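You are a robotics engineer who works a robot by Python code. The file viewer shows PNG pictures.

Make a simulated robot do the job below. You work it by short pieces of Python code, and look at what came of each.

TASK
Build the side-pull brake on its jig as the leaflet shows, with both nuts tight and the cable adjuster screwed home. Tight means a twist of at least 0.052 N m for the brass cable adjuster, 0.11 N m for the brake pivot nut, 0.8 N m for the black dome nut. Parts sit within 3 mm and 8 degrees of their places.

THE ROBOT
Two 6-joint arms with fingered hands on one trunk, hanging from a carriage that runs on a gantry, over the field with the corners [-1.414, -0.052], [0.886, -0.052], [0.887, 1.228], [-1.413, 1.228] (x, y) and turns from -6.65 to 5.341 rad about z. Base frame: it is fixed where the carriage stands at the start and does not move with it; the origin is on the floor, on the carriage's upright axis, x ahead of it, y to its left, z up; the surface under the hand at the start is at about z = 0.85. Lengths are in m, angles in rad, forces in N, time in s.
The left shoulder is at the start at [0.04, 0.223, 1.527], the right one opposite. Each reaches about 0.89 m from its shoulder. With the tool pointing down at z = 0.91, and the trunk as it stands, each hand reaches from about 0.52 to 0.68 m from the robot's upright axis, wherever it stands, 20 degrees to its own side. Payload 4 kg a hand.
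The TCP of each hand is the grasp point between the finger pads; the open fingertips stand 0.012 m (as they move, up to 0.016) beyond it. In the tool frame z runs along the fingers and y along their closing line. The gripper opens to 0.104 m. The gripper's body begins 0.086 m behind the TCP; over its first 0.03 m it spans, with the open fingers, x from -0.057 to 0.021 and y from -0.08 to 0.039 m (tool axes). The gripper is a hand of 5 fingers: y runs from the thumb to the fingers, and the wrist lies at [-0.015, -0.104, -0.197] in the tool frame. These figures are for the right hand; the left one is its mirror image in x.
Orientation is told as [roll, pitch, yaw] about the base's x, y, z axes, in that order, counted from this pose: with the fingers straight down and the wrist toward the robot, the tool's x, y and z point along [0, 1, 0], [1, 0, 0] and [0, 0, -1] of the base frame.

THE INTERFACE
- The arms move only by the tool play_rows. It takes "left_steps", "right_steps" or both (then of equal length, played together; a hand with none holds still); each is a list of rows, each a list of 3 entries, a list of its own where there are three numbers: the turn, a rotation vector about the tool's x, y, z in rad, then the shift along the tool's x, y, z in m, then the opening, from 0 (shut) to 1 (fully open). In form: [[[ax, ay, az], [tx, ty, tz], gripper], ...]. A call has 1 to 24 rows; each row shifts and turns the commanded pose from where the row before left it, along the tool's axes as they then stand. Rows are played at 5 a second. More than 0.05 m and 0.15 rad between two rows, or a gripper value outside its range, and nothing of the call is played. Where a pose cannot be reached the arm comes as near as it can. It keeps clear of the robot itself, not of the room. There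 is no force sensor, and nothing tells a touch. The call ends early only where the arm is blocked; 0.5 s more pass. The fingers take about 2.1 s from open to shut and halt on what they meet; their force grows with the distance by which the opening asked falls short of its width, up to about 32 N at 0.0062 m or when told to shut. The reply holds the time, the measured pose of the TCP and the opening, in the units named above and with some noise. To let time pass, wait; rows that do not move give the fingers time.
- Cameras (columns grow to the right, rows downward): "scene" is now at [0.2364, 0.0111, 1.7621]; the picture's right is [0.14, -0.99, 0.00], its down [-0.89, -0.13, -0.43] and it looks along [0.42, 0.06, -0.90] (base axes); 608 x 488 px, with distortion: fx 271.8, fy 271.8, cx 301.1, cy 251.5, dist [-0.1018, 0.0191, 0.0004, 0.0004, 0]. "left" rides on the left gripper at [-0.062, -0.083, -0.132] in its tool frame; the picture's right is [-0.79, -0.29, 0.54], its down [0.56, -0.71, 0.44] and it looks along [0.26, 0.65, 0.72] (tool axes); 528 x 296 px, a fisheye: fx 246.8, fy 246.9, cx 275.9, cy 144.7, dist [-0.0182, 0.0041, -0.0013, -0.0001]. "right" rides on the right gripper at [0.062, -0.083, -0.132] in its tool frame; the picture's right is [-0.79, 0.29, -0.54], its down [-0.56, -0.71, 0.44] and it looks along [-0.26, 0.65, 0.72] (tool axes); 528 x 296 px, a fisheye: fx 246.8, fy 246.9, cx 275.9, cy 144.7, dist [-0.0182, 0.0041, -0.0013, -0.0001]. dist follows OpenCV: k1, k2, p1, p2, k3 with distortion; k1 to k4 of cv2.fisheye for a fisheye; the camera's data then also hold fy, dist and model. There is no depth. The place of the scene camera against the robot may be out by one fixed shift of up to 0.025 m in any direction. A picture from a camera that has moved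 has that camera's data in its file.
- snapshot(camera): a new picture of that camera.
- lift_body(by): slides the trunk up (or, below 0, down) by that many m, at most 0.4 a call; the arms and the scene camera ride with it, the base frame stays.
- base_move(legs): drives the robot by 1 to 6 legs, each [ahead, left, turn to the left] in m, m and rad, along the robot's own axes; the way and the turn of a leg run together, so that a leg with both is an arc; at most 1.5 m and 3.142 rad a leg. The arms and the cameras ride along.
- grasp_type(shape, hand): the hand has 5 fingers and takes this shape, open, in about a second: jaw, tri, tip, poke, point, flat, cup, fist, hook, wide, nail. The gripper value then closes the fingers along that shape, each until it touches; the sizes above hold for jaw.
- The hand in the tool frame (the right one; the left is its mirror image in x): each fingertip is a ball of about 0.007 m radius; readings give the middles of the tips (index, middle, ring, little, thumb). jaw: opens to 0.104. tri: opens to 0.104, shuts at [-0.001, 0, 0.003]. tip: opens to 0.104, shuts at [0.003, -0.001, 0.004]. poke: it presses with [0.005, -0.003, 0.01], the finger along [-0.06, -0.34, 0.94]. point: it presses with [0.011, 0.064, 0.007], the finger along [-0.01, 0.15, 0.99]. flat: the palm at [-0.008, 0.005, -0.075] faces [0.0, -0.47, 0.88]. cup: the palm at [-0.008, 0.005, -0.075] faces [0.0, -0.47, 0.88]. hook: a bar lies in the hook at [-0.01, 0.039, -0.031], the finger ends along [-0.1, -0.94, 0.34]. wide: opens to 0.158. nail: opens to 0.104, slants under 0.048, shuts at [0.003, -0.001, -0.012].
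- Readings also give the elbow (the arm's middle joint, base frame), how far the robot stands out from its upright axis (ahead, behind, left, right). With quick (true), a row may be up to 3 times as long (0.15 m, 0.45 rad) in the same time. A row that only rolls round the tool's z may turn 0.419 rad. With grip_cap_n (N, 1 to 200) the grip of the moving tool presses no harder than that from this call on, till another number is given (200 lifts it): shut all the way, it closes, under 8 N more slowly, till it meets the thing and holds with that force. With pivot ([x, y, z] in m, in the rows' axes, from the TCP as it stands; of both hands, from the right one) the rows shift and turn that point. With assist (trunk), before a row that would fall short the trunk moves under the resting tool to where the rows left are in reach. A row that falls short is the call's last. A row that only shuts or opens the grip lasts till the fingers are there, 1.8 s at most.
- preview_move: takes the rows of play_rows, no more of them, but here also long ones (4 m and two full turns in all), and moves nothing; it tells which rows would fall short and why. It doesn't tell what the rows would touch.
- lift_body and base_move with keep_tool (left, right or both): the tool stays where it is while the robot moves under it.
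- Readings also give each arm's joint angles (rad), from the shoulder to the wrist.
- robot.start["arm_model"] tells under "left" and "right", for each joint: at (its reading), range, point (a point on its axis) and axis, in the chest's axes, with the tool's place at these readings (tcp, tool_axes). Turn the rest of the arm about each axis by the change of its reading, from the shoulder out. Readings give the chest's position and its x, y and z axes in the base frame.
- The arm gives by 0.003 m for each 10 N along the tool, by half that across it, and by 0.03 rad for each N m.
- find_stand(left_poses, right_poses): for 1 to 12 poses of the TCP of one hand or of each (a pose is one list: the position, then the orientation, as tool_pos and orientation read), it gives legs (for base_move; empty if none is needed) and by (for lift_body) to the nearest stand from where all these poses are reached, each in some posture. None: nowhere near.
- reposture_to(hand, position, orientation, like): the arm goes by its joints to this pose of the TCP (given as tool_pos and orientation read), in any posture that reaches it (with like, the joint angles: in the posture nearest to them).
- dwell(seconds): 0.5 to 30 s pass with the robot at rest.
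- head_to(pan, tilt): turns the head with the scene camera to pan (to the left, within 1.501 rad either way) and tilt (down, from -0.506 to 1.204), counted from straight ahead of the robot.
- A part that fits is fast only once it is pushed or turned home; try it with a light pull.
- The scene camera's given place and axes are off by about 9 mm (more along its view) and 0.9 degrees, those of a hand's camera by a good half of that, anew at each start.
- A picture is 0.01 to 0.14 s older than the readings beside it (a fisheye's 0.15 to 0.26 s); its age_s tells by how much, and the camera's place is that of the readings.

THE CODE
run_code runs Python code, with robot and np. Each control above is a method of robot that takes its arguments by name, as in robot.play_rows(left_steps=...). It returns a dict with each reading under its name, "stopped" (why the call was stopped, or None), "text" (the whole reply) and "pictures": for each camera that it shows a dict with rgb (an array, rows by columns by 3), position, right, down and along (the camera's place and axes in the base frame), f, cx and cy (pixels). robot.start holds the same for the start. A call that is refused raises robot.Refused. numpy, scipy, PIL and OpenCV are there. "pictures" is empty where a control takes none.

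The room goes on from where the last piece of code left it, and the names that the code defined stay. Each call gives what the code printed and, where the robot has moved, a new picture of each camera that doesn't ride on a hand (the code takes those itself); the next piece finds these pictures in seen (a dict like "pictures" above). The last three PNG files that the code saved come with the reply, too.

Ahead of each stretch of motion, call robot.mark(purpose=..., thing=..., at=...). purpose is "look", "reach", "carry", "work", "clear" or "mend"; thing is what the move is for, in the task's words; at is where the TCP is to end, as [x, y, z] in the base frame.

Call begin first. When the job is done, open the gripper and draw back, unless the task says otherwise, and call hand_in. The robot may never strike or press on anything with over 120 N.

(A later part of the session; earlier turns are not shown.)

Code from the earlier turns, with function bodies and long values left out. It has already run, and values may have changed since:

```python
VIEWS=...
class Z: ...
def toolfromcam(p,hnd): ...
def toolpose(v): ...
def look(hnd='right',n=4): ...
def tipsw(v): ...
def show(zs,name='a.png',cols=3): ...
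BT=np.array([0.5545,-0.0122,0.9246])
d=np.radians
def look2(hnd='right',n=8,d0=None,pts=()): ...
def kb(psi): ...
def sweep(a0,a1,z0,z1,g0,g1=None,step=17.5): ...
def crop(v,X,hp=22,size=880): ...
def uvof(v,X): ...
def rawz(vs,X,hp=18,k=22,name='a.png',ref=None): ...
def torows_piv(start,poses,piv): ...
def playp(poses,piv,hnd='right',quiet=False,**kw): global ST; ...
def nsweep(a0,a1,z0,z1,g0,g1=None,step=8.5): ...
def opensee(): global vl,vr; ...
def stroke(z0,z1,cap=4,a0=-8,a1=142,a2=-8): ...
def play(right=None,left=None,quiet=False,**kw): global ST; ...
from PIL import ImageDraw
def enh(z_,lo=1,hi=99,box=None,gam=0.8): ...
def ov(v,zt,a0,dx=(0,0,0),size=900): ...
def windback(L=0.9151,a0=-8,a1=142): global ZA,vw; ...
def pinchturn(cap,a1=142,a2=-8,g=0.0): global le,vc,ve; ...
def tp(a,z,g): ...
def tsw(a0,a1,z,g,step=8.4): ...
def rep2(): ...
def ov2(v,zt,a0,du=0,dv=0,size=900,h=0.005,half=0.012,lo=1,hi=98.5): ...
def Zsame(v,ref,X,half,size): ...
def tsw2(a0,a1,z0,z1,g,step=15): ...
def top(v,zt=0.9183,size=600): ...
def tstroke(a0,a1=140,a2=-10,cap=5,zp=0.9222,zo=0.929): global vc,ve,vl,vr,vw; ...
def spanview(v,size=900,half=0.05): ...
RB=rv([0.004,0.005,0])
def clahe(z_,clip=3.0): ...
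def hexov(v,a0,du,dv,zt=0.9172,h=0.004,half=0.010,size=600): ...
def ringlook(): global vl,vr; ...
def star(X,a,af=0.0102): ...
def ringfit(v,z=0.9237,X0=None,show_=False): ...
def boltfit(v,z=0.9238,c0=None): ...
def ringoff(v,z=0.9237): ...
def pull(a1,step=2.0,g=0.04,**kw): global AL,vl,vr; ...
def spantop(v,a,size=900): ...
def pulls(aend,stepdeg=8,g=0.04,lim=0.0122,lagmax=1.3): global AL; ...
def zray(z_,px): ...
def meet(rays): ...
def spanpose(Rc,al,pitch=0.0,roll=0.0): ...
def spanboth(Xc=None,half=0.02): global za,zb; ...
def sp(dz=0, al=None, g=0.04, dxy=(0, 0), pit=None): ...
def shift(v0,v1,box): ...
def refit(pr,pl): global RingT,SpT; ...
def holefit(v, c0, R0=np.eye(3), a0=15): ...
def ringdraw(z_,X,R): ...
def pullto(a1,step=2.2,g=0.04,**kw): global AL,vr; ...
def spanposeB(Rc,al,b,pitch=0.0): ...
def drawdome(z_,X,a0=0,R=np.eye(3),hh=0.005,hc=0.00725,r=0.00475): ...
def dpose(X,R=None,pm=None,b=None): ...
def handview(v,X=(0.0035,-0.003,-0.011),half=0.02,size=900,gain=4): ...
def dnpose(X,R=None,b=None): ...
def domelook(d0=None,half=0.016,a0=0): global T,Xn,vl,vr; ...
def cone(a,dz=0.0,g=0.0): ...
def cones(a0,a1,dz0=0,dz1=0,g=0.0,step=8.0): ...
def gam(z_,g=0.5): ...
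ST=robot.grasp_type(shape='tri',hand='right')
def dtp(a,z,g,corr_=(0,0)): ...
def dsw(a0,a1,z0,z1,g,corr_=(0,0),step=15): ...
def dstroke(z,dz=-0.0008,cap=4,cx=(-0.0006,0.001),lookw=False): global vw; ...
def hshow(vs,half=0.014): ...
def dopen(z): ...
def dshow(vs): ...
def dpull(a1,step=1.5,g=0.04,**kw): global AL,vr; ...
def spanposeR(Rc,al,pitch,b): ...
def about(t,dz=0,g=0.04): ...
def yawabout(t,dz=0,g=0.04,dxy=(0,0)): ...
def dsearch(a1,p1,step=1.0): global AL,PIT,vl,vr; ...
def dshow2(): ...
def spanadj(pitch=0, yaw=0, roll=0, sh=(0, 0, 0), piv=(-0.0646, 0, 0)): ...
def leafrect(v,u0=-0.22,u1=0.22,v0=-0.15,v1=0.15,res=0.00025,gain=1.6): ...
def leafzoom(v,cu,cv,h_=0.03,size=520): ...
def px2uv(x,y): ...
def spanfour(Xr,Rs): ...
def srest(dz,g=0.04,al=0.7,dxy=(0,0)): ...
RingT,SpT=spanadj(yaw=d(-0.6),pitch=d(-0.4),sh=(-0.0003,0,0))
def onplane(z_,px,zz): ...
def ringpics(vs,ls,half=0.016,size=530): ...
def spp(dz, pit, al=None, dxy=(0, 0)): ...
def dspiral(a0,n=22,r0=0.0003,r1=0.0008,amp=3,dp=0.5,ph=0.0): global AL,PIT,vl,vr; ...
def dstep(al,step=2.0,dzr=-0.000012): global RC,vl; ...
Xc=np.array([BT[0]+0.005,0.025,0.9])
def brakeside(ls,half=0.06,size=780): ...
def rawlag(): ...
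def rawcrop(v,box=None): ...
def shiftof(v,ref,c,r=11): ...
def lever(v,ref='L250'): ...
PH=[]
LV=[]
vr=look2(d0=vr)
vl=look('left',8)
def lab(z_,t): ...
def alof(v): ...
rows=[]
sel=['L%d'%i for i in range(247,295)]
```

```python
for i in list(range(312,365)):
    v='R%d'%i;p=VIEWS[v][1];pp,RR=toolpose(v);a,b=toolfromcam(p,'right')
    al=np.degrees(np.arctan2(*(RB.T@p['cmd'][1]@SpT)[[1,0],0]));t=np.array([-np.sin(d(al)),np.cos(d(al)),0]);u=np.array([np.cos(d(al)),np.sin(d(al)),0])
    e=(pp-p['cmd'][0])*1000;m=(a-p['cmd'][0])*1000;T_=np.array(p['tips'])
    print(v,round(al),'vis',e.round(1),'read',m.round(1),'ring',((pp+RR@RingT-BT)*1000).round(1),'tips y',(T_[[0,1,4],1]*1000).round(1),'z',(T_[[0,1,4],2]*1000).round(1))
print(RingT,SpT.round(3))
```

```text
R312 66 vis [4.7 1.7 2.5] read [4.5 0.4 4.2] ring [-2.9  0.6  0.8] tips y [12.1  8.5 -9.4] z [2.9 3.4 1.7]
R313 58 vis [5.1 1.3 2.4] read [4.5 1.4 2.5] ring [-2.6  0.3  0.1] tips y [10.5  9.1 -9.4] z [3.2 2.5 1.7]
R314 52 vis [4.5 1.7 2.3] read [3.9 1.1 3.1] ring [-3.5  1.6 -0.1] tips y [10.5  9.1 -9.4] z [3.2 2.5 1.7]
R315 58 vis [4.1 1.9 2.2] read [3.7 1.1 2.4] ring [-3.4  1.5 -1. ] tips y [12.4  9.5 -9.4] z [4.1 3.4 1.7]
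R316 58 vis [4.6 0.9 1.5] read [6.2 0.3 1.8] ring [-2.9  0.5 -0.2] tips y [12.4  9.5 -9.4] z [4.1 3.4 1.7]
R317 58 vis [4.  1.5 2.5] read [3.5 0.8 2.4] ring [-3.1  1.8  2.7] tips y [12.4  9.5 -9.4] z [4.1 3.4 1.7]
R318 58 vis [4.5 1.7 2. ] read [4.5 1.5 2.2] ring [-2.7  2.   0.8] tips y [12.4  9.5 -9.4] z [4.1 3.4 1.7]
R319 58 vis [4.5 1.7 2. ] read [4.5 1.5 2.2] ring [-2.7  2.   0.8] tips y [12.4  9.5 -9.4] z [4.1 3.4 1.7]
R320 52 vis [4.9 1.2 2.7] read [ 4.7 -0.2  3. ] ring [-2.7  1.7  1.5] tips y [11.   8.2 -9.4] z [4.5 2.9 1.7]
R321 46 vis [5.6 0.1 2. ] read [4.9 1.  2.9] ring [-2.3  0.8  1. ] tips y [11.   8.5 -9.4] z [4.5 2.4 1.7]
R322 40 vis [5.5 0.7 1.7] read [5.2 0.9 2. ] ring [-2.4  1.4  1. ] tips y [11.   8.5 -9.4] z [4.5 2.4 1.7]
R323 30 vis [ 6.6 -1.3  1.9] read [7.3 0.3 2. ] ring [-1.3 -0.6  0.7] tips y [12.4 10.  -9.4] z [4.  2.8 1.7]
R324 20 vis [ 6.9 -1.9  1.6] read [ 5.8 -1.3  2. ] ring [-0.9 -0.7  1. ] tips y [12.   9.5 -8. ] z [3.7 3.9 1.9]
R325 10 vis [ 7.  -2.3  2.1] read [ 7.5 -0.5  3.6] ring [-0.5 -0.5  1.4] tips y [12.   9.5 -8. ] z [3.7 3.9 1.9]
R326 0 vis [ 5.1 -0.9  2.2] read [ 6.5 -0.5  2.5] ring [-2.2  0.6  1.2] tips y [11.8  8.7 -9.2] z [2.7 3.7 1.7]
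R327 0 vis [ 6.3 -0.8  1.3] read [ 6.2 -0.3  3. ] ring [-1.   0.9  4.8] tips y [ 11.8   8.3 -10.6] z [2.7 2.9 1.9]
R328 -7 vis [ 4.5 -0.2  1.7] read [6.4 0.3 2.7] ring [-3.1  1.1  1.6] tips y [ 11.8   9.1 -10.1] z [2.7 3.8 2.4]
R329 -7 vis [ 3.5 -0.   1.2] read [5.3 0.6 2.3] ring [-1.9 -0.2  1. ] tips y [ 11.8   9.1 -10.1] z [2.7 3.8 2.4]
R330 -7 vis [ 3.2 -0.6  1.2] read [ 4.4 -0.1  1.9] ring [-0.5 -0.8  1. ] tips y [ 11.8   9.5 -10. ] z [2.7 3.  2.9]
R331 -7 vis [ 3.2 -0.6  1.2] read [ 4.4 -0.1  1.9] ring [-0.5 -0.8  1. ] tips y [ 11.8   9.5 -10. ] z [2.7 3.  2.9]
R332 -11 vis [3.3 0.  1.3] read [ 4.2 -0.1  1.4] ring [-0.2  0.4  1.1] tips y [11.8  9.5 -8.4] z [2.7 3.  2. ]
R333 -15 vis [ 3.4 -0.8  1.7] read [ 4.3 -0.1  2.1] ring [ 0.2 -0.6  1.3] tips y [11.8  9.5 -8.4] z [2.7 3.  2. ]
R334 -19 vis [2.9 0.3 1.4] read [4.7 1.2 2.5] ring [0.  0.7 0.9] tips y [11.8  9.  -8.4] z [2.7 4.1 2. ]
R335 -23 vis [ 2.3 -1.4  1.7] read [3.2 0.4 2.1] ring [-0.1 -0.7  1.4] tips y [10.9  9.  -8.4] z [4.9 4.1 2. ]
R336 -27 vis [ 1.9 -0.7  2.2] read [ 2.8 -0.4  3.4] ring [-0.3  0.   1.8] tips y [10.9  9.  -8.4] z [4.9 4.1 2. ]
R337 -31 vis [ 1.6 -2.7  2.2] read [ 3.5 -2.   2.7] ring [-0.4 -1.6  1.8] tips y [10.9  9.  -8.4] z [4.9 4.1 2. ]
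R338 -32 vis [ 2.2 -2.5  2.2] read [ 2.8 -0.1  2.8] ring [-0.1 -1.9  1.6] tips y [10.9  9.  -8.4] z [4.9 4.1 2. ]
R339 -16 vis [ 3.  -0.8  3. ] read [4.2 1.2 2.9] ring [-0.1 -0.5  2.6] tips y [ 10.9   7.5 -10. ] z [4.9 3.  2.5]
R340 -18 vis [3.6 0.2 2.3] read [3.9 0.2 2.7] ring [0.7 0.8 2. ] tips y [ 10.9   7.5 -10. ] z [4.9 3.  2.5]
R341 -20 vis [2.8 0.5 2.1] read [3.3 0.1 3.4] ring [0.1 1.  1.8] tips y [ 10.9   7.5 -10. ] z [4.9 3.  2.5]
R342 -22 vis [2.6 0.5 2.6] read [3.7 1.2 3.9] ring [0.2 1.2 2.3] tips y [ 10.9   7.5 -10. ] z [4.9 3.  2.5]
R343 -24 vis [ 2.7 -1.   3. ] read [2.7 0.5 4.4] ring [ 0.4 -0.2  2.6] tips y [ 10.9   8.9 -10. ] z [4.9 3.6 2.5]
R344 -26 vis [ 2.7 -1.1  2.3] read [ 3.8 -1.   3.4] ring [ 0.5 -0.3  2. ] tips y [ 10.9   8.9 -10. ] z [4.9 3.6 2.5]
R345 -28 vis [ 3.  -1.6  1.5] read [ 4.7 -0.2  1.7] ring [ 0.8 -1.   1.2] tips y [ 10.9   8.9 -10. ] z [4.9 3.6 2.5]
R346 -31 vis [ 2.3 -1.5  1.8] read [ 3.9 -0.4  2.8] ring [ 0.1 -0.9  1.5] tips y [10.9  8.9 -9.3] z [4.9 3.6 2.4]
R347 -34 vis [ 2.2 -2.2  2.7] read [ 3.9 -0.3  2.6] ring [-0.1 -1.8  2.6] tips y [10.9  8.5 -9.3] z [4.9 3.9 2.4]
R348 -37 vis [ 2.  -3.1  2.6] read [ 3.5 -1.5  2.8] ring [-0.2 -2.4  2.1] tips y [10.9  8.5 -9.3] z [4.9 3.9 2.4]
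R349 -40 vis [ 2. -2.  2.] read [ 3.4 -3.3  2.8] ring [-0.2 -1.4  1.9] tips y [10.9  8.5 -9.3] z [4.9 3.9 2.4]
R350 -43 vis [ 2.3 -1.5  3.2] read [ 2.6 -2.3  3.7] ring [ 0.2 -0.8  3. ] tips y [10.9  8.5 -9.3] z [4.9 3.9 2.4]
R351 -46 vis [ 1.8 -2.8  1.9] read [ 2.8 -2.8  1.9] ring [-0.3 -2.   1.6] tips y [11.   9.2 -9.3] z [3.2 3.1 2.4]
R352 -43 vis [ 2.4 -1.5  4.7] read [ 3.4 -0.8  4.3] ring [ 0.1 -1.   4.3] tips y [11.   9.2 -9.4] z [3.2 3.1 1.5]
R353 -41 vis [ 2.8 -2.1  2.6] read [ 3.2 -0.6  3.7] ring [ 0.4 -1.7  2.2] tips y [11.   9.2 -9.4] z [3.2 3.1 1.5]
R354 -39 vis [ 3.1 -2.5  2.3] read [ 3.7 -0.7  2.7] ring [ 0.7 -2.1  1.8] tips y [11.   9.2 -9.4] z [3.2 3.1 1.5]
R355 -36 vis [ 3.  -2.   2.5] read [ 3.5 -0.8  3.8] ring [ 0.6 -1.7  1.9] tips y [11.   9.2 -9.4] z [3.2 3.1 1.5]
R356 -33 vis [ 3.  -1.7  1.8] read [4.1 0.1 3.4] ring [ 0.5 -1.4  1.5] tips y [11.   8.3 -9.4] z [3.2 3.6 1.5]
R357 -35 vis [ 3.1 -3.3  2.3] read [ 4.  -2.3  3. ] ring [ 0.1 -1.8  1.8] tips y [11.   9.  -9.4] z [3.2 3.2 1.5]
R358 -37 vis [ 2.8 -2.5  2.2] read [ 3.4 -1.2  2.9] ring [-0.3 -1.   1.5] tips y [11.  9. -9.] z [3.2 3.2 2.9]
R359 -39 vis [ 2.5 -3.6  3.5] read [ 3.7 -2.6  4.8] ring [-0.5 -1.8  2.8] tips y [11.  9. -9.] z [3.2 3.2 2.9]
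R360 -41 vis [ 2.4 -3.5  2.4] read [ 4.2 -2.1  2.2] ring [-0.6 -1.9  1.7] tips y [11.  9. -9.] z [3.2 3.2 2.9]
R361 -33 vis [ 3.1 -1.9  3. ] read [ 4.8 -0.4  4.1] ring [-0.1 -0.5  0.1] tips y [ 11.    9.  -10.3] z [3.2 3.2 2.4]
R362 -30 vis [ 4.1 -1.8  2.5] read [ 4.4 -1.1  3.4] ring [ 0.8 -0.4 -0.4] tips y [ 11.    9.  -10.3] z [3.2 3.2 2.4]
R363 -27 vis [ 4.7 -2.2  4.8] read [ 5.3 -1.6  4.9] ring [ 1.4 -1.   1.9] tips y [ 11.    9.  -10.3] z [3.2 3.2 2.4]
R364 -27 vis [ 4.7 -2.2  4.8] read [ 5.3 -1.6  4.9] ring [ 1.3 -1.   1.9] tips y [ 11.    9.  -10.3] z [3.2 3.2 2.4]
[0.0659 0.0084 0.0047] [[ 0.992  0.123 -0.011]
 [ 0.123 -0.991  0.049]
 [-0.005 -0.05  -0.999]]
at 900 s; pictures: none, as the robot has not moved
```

```python
robot.mark(purpose='clear',thing='spanner off the black dome nut',at=list(sp(0.006,-35)[0]))
als=[-30,-33,-36,-38,-36,-34,-36,-37,-35,-35,-35]
dzs=[0,0,0,0,0.0006,0.0012,0.0018,0.0024,0.003,0.003,0.003]
pits=[1.3,1.0,0.7,0.4,0.2,0,0,0,0,0,0]
poses=[sp(z_,a,pit=d(p_)) for a,z_,p_ in zip(als,dzs,pits)]
play(right=poses);AL=-35;PIT=0;DZ=0.003
v0,l0=vr,vl;vr=look2(n=10);vl=look('left',8);print(lever(vl));ringpics([v0,vr],[l0,vl],half=0.02,size=700)
```

```text
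right t 902.3 cmd [0.4971 0.0276 0.9316] meas-cmd mm [ 5.2 -1.   4. ] rot mrad [-1.  3.  2.] w 0.0075 chest z 1.5483 stopped None
R365 ['scr_bl', 'scr_fl', 'scr_fr'] delta [ 0.   0.7  1.1 -1.2 -0.8 -1.3] tool-cmd [ 3.6 -2.4  3.1] [-0.6  1.6  1.3]
(-4.2, -0.3)
at 902 s; pictures: scene, a.png
```

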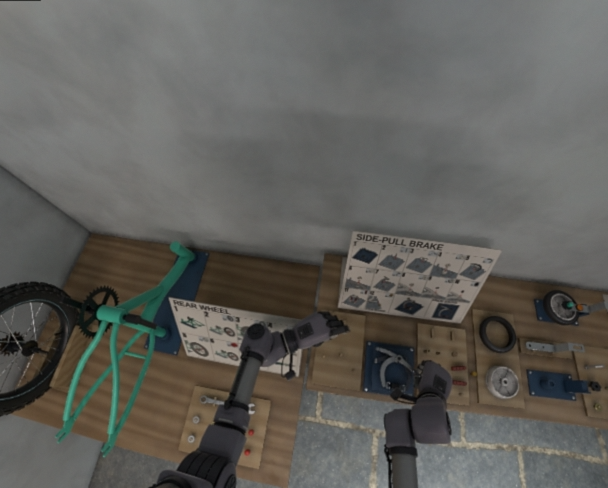

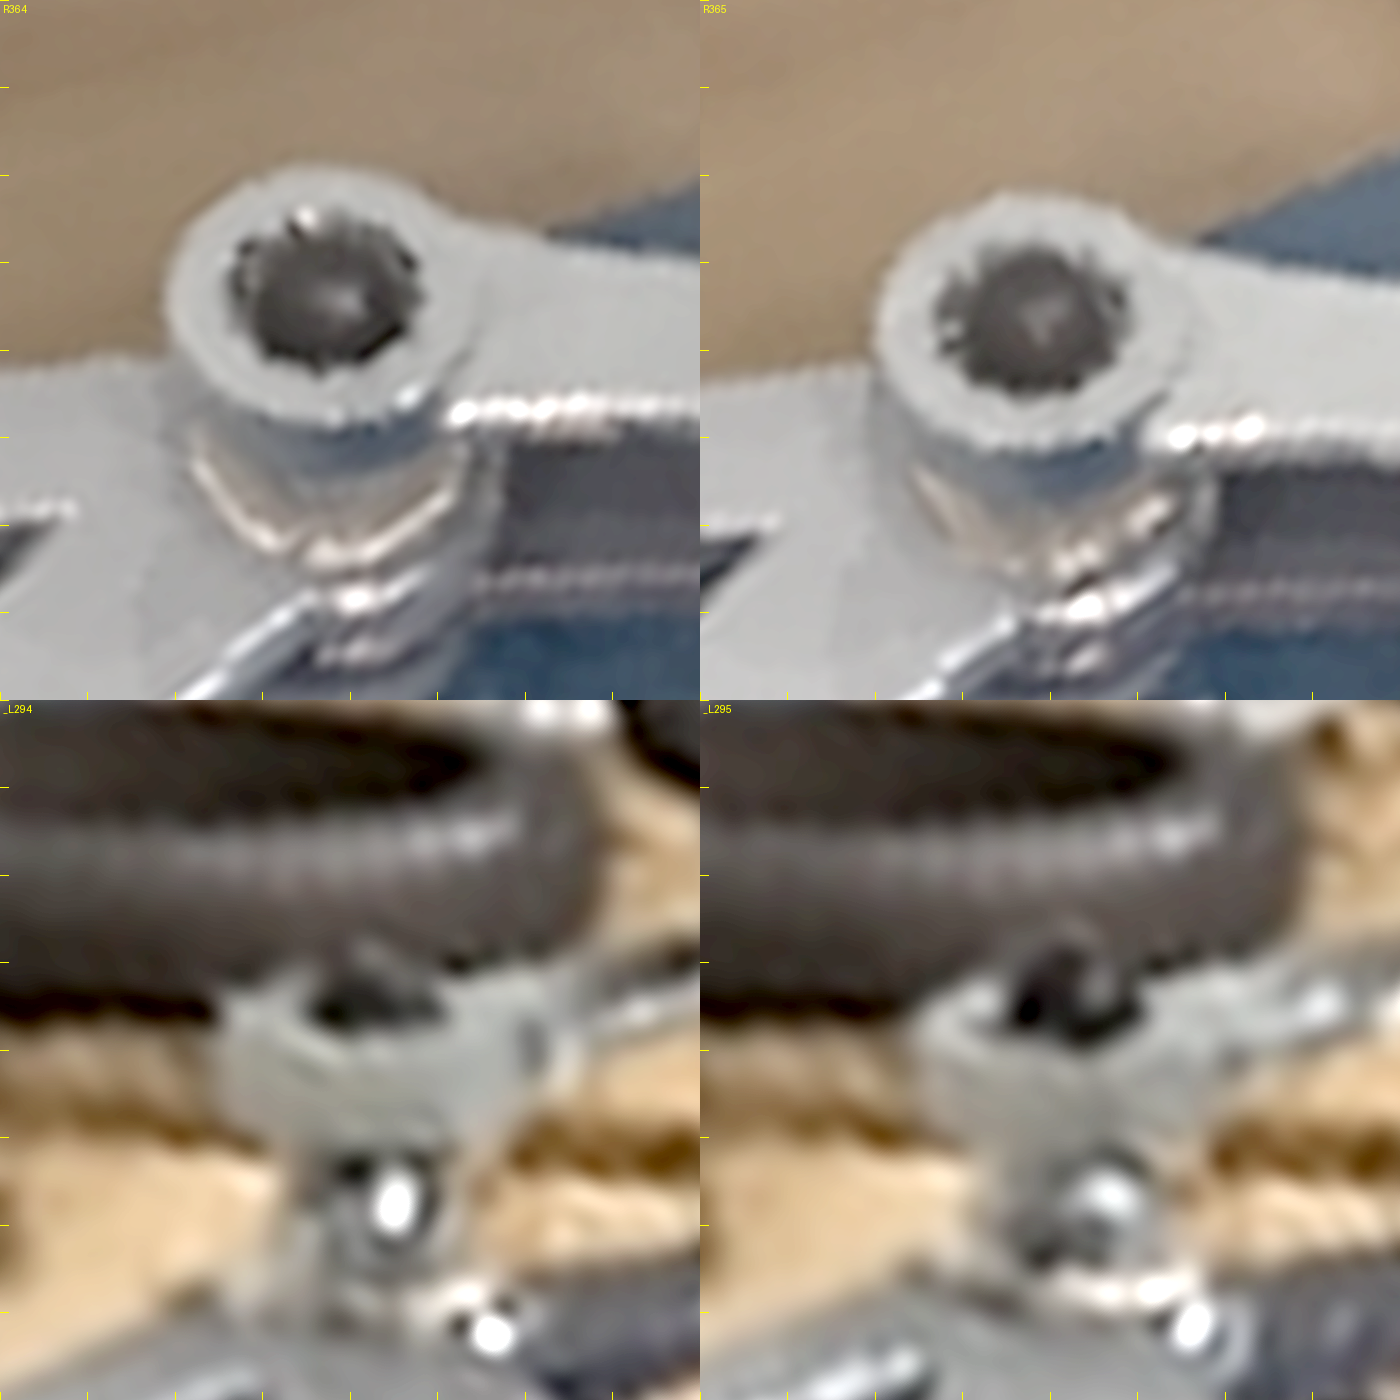

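```python
brakeside(('L250','L294',vl,'L235'))
print(ST['right_fingertips'],ST['right_width'])
```

```text
[[0.0057, 0.011, 0.0032], [-0.0099, 0.009, 0.0032], [-0.0271, -0.0043, -0.0654], [-0.0431, -0.0073, -0.0703], [0.0007, -0.0094, 0.0019]] 0.0075
at 902 s; pictures: a.png
```

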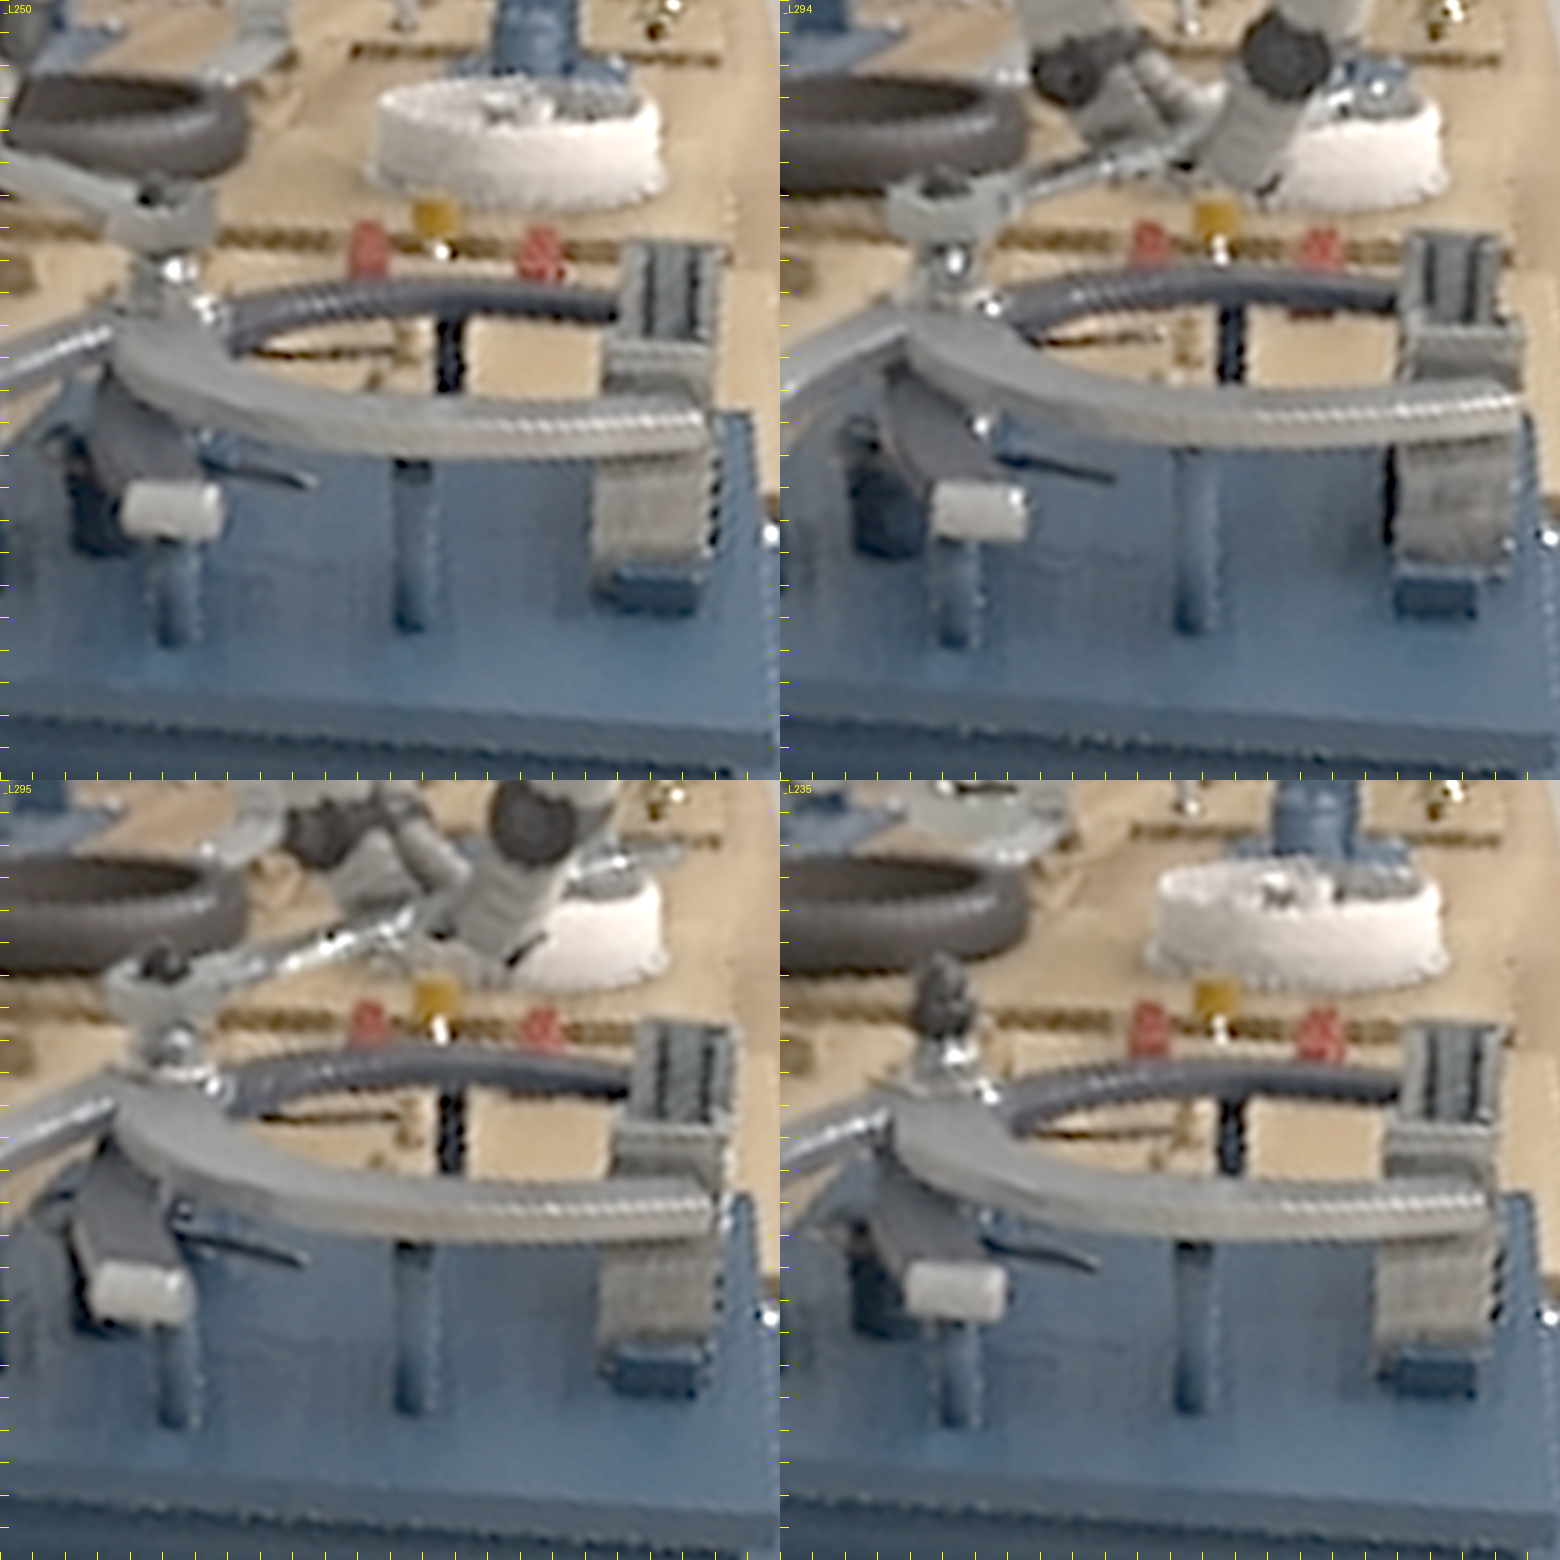

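```python
pp,RR=toolpose(vr);Xr=pp+RR@RingT;Rs=RR@SpT;print(Xr,Rs.round(3))
spanfour(Xr,Rs)
```

```text
[ 0.5548 -0.0132  0.9292] [[ 0.82   0.573  0.007]
 [-0.573  0.82  -0.003]
 [-0.007 -0.001  1.   ]]
at 902 s; pictures: a.png
```

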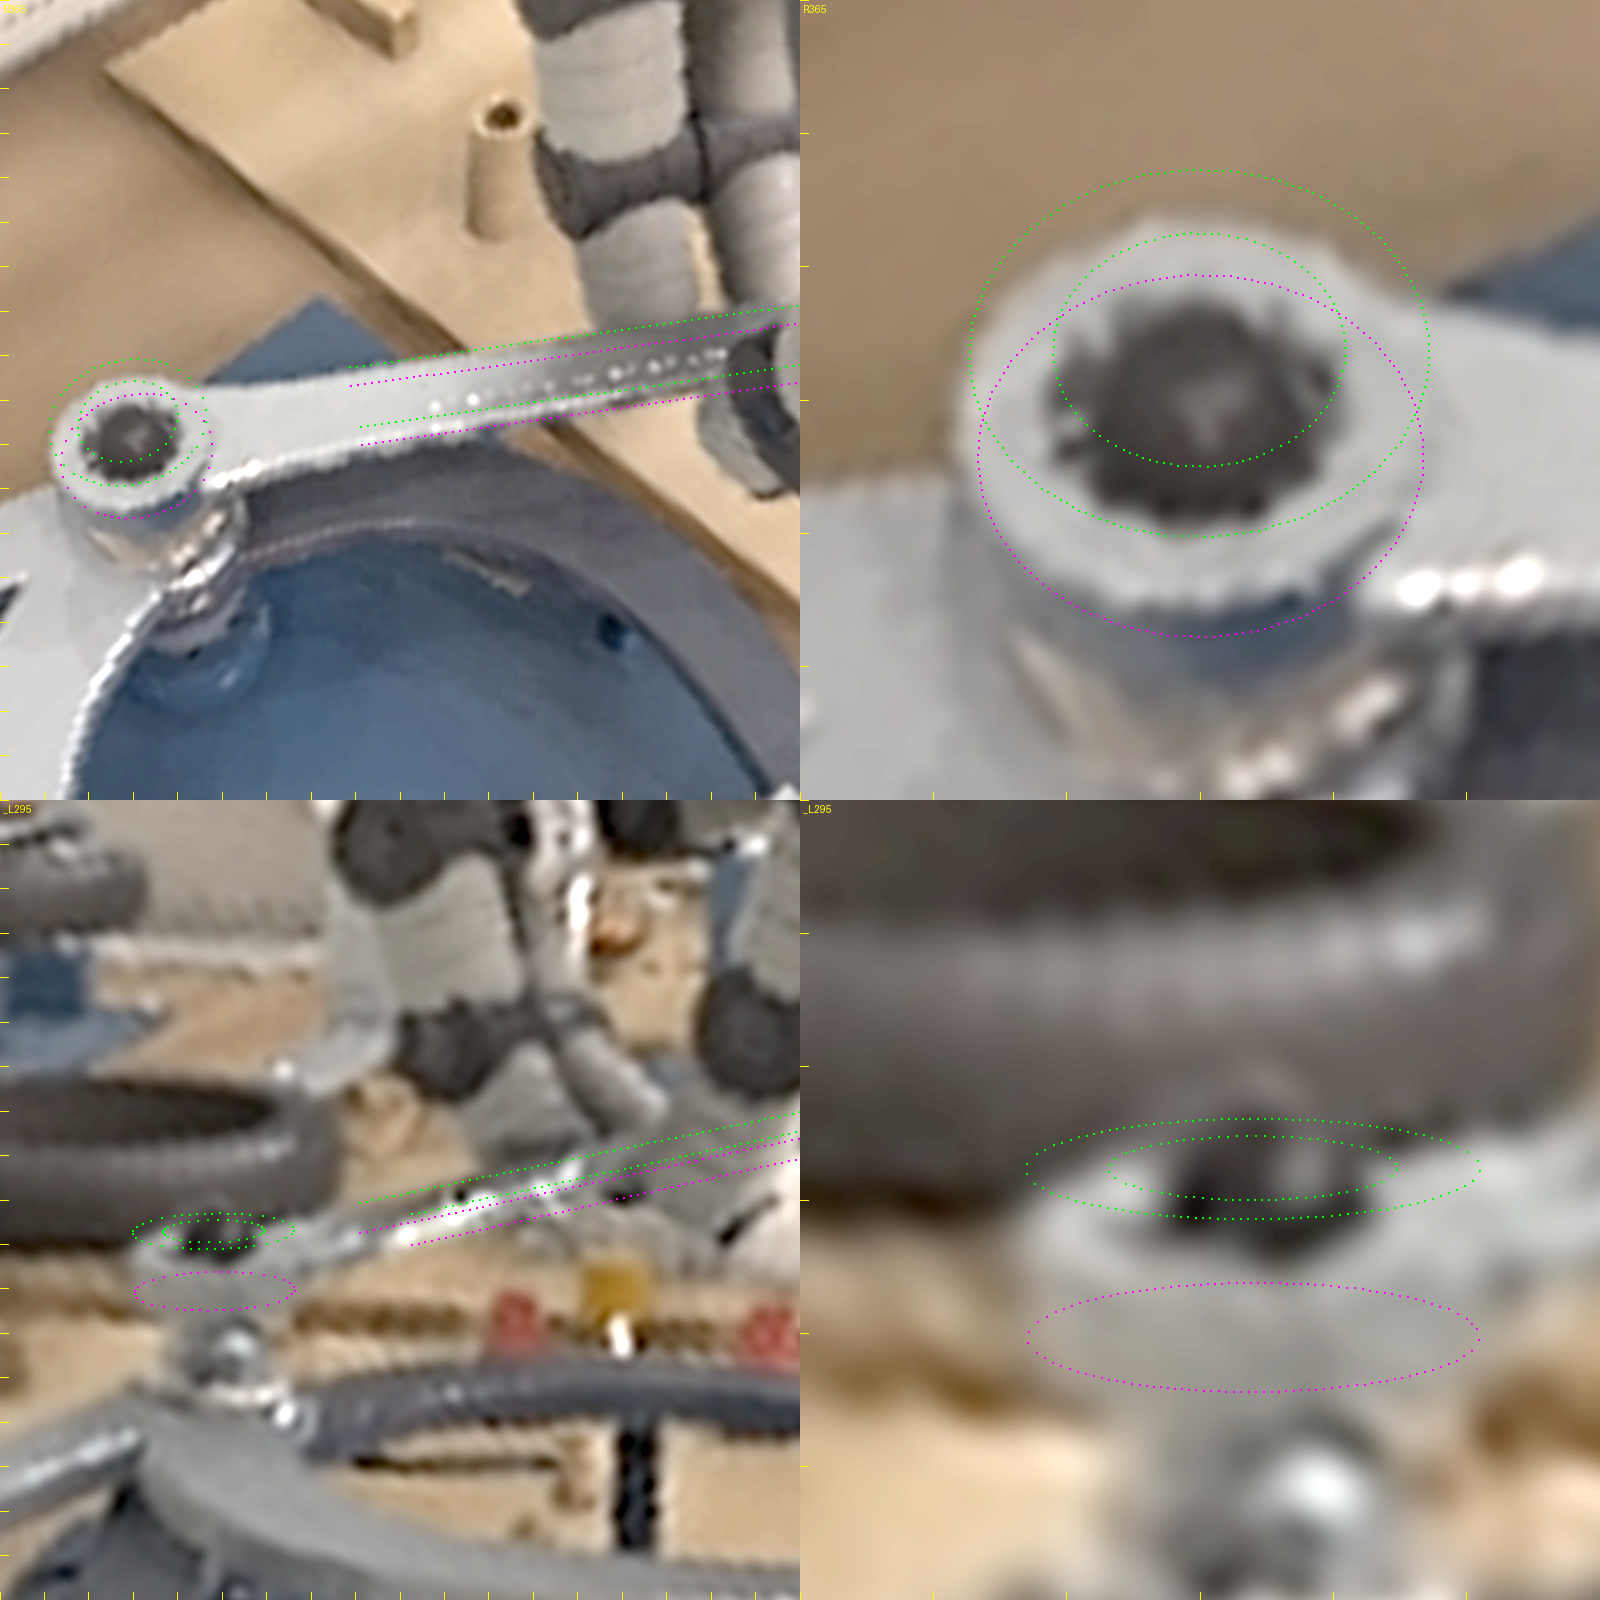

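```python
poses=[sp(DZ,a) for a in [-33.5,-32,-31.5,-31.5,-31.5]]
play(right=poses);AL=-31.5
v0,l0=vr,vl;vr=look2(n=10);vl=look('left',8);print(lever(vl));ringpics([v0,vr],[l0,vl],half=0.02,size=600)
show([gam(Zsame(v,'L140',Xc,0.06,780),0.7) for v in ('L235',vl)],name='b.png',cols=2)
```

```text
right t 903.4 cmd [0.4948 0.0242 0.9316] meas-cmd mm [ 3.8 -1.   2.5] rot mrad [-9. -4.  2.] w 0.0075 chest z 1.5483 stopped None
R366 ['scr_bl', 'scr_fl', 'scr_fr'] delta [-0.1  0.2  0.5 -0.2 -1.1 -1.4] tool-cmd [ 4.  -2.3  3.3] [-9.3 -4.2  3.4]
(-4.2, -0.1)
at 903 s; pictures: scene, a.png, b.png
```

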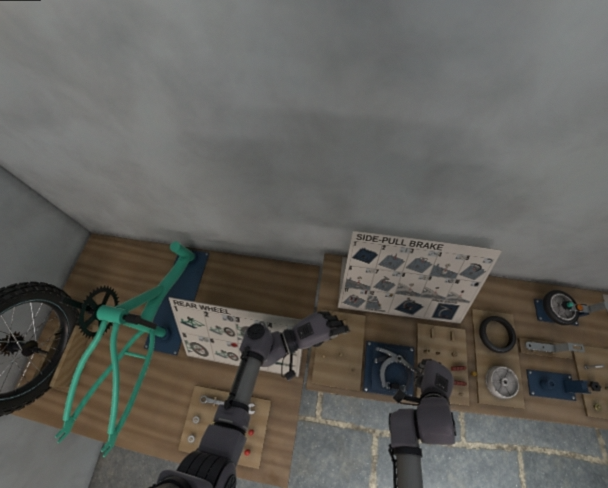

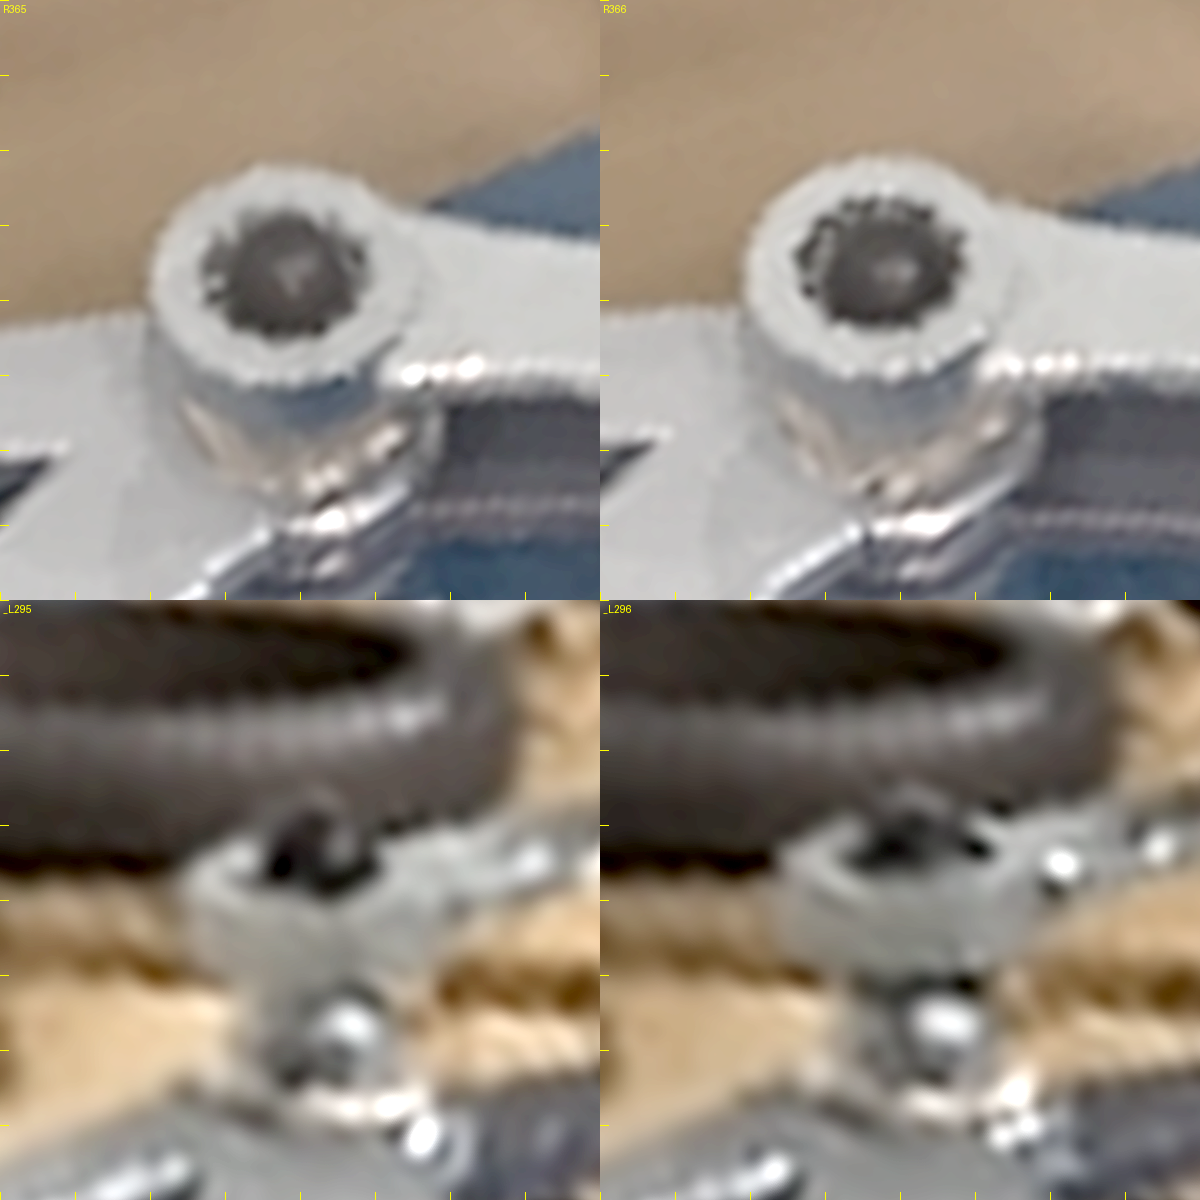

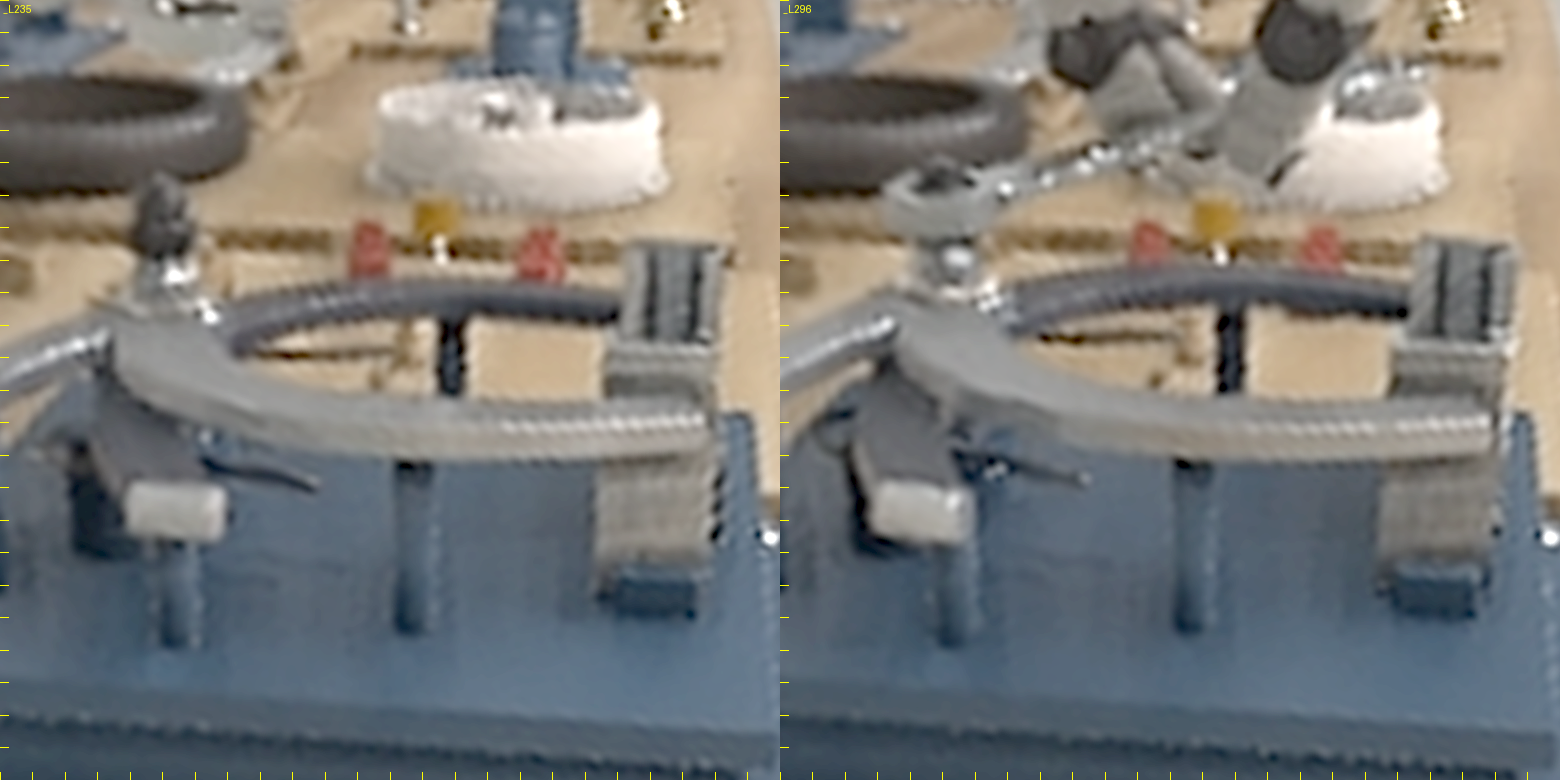

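```python
Xk=np.array([BT[0],BT[1],0.893])
show([gam(Z(v,Xk,0.016,'side',480),0.6) for v in ['R333','R336','R338','R345','R348','R351','R354','R357','R360','R362','R365','R366']],cols=4)
```

```text
at 903 s; pictures: a.png
```

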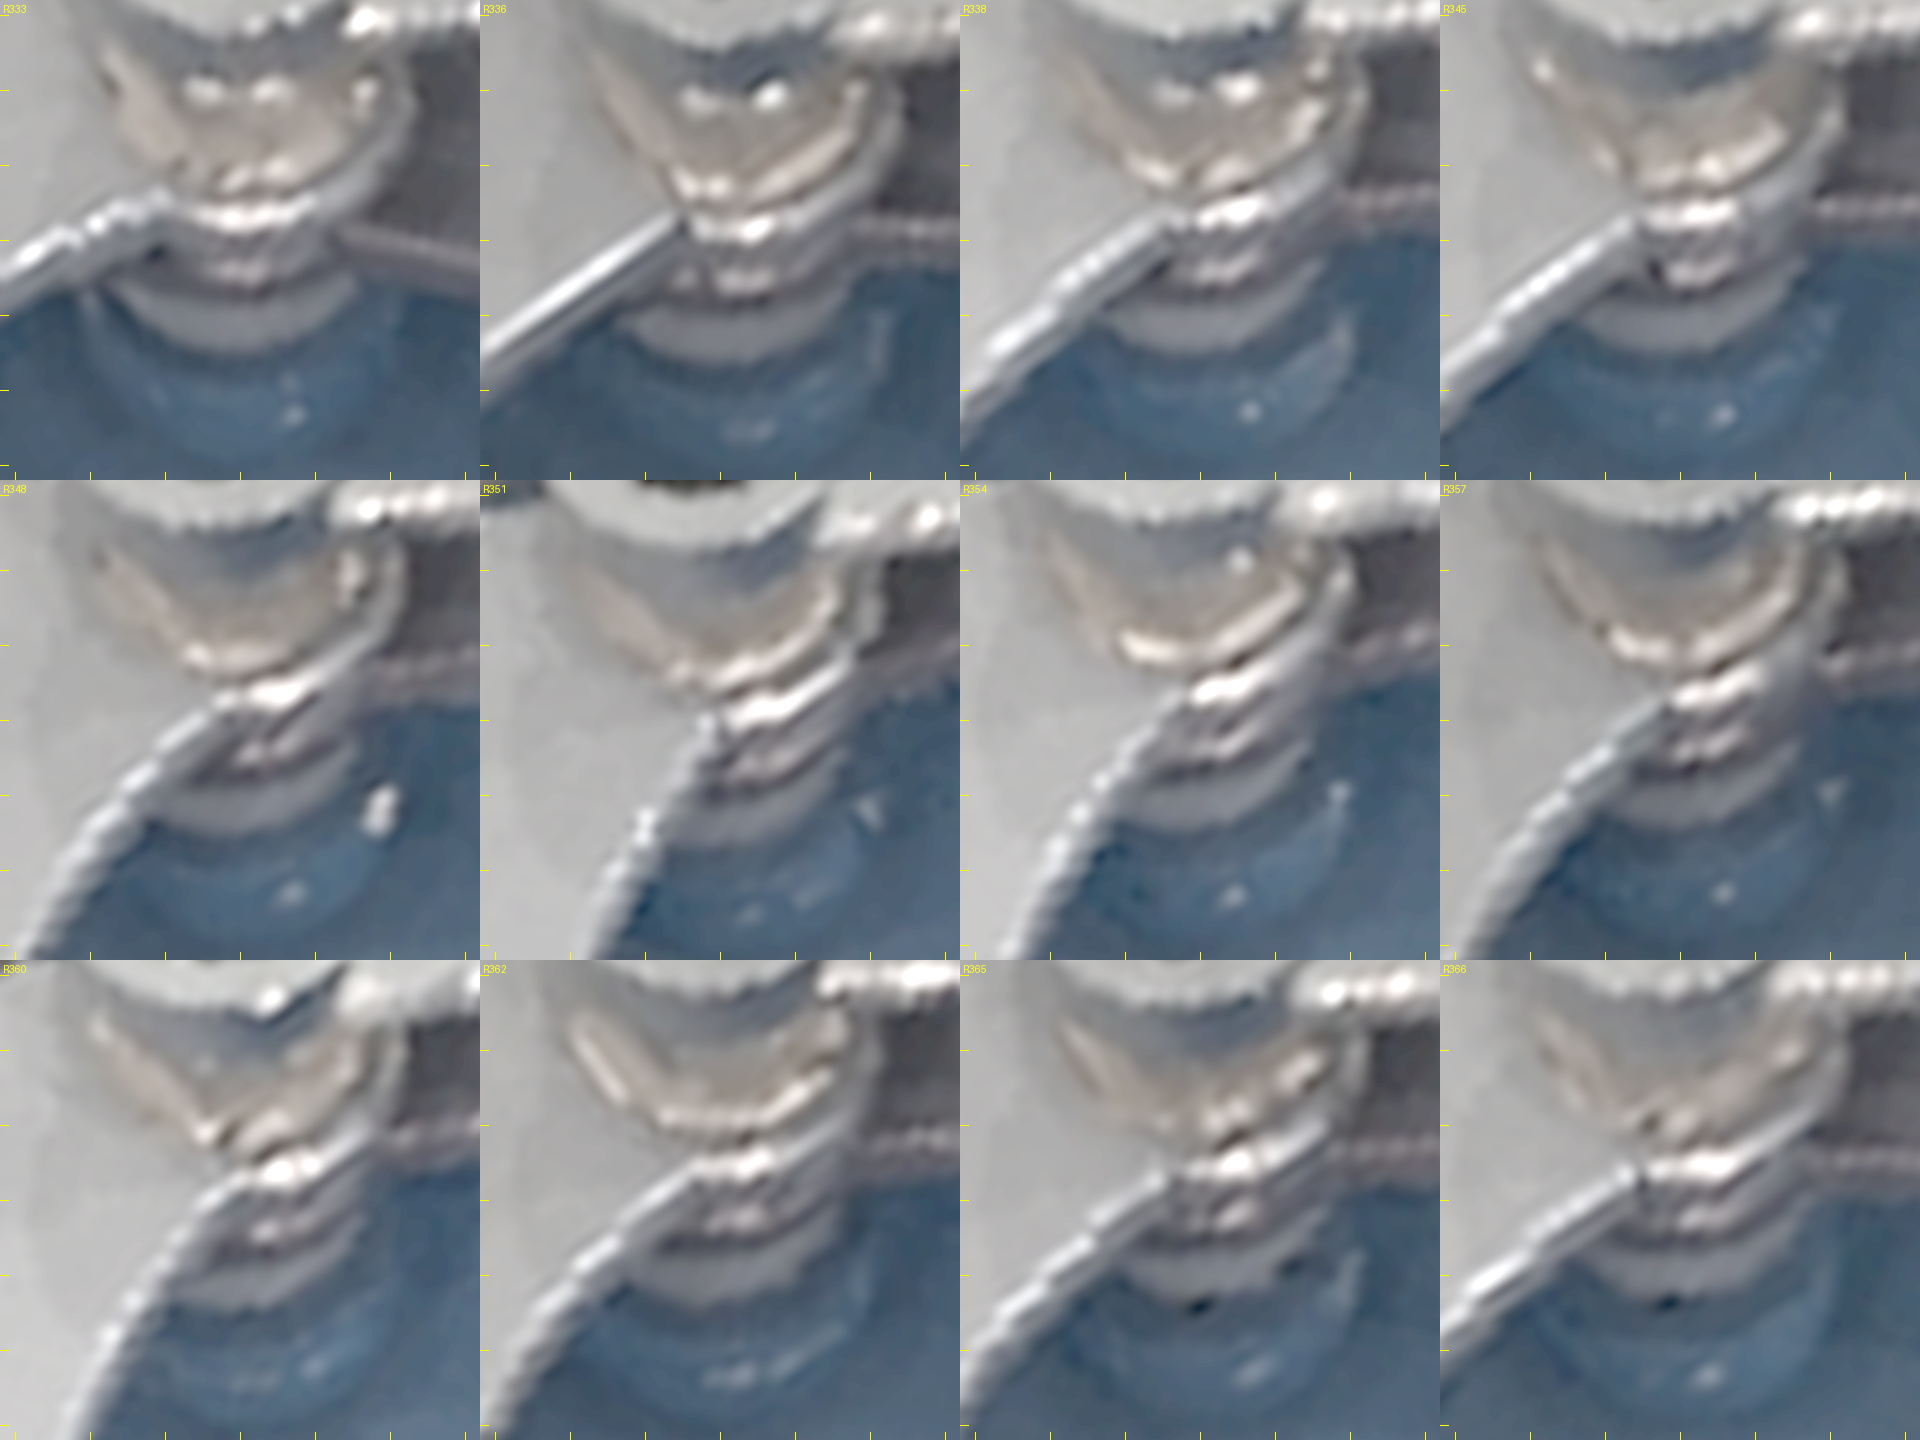

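```python
poses=[sp(z_,a) for z_,a in [(0.004,-31.5),(0.005,-31),(0.006,-31.5),(0.007,-31),(0.008,-31),(0.008,-31),(0.008,-31)]]
play(right=poses);AL=-31;DZ=0.008
v0,l0=vr,vl;vr=look2(n=10);vl=look('left',8);print(lever(vl));ringpics([v0,vr],[l0,vl],half=0.02,size=600)
show([gam(Zsame(v,'L140',Xc,0.06,780),0.7) for v in ('L235',vl)],name='b.png',cols=2)
```

```text
right t 904.9 cmd [0.4945 0.0237 0.9366] meas-cmd mm [3.8 0.1 4.3] rot mrad [-9. -5.  1.] w 0.0075 chest z 1.5483 stopped None
R367 ['scr_bl', 'scr_fl', 'scr_fr'] delta [ 0.3  0.9  0.8 -1.4 -0.2 -0.7] tool-cmd [ 3.  -1.7  3.6] [-7.  -6.4 -0.9]
(-4.0, 0.0)
at 905 s; pictures: scene, a.png, b.png
```

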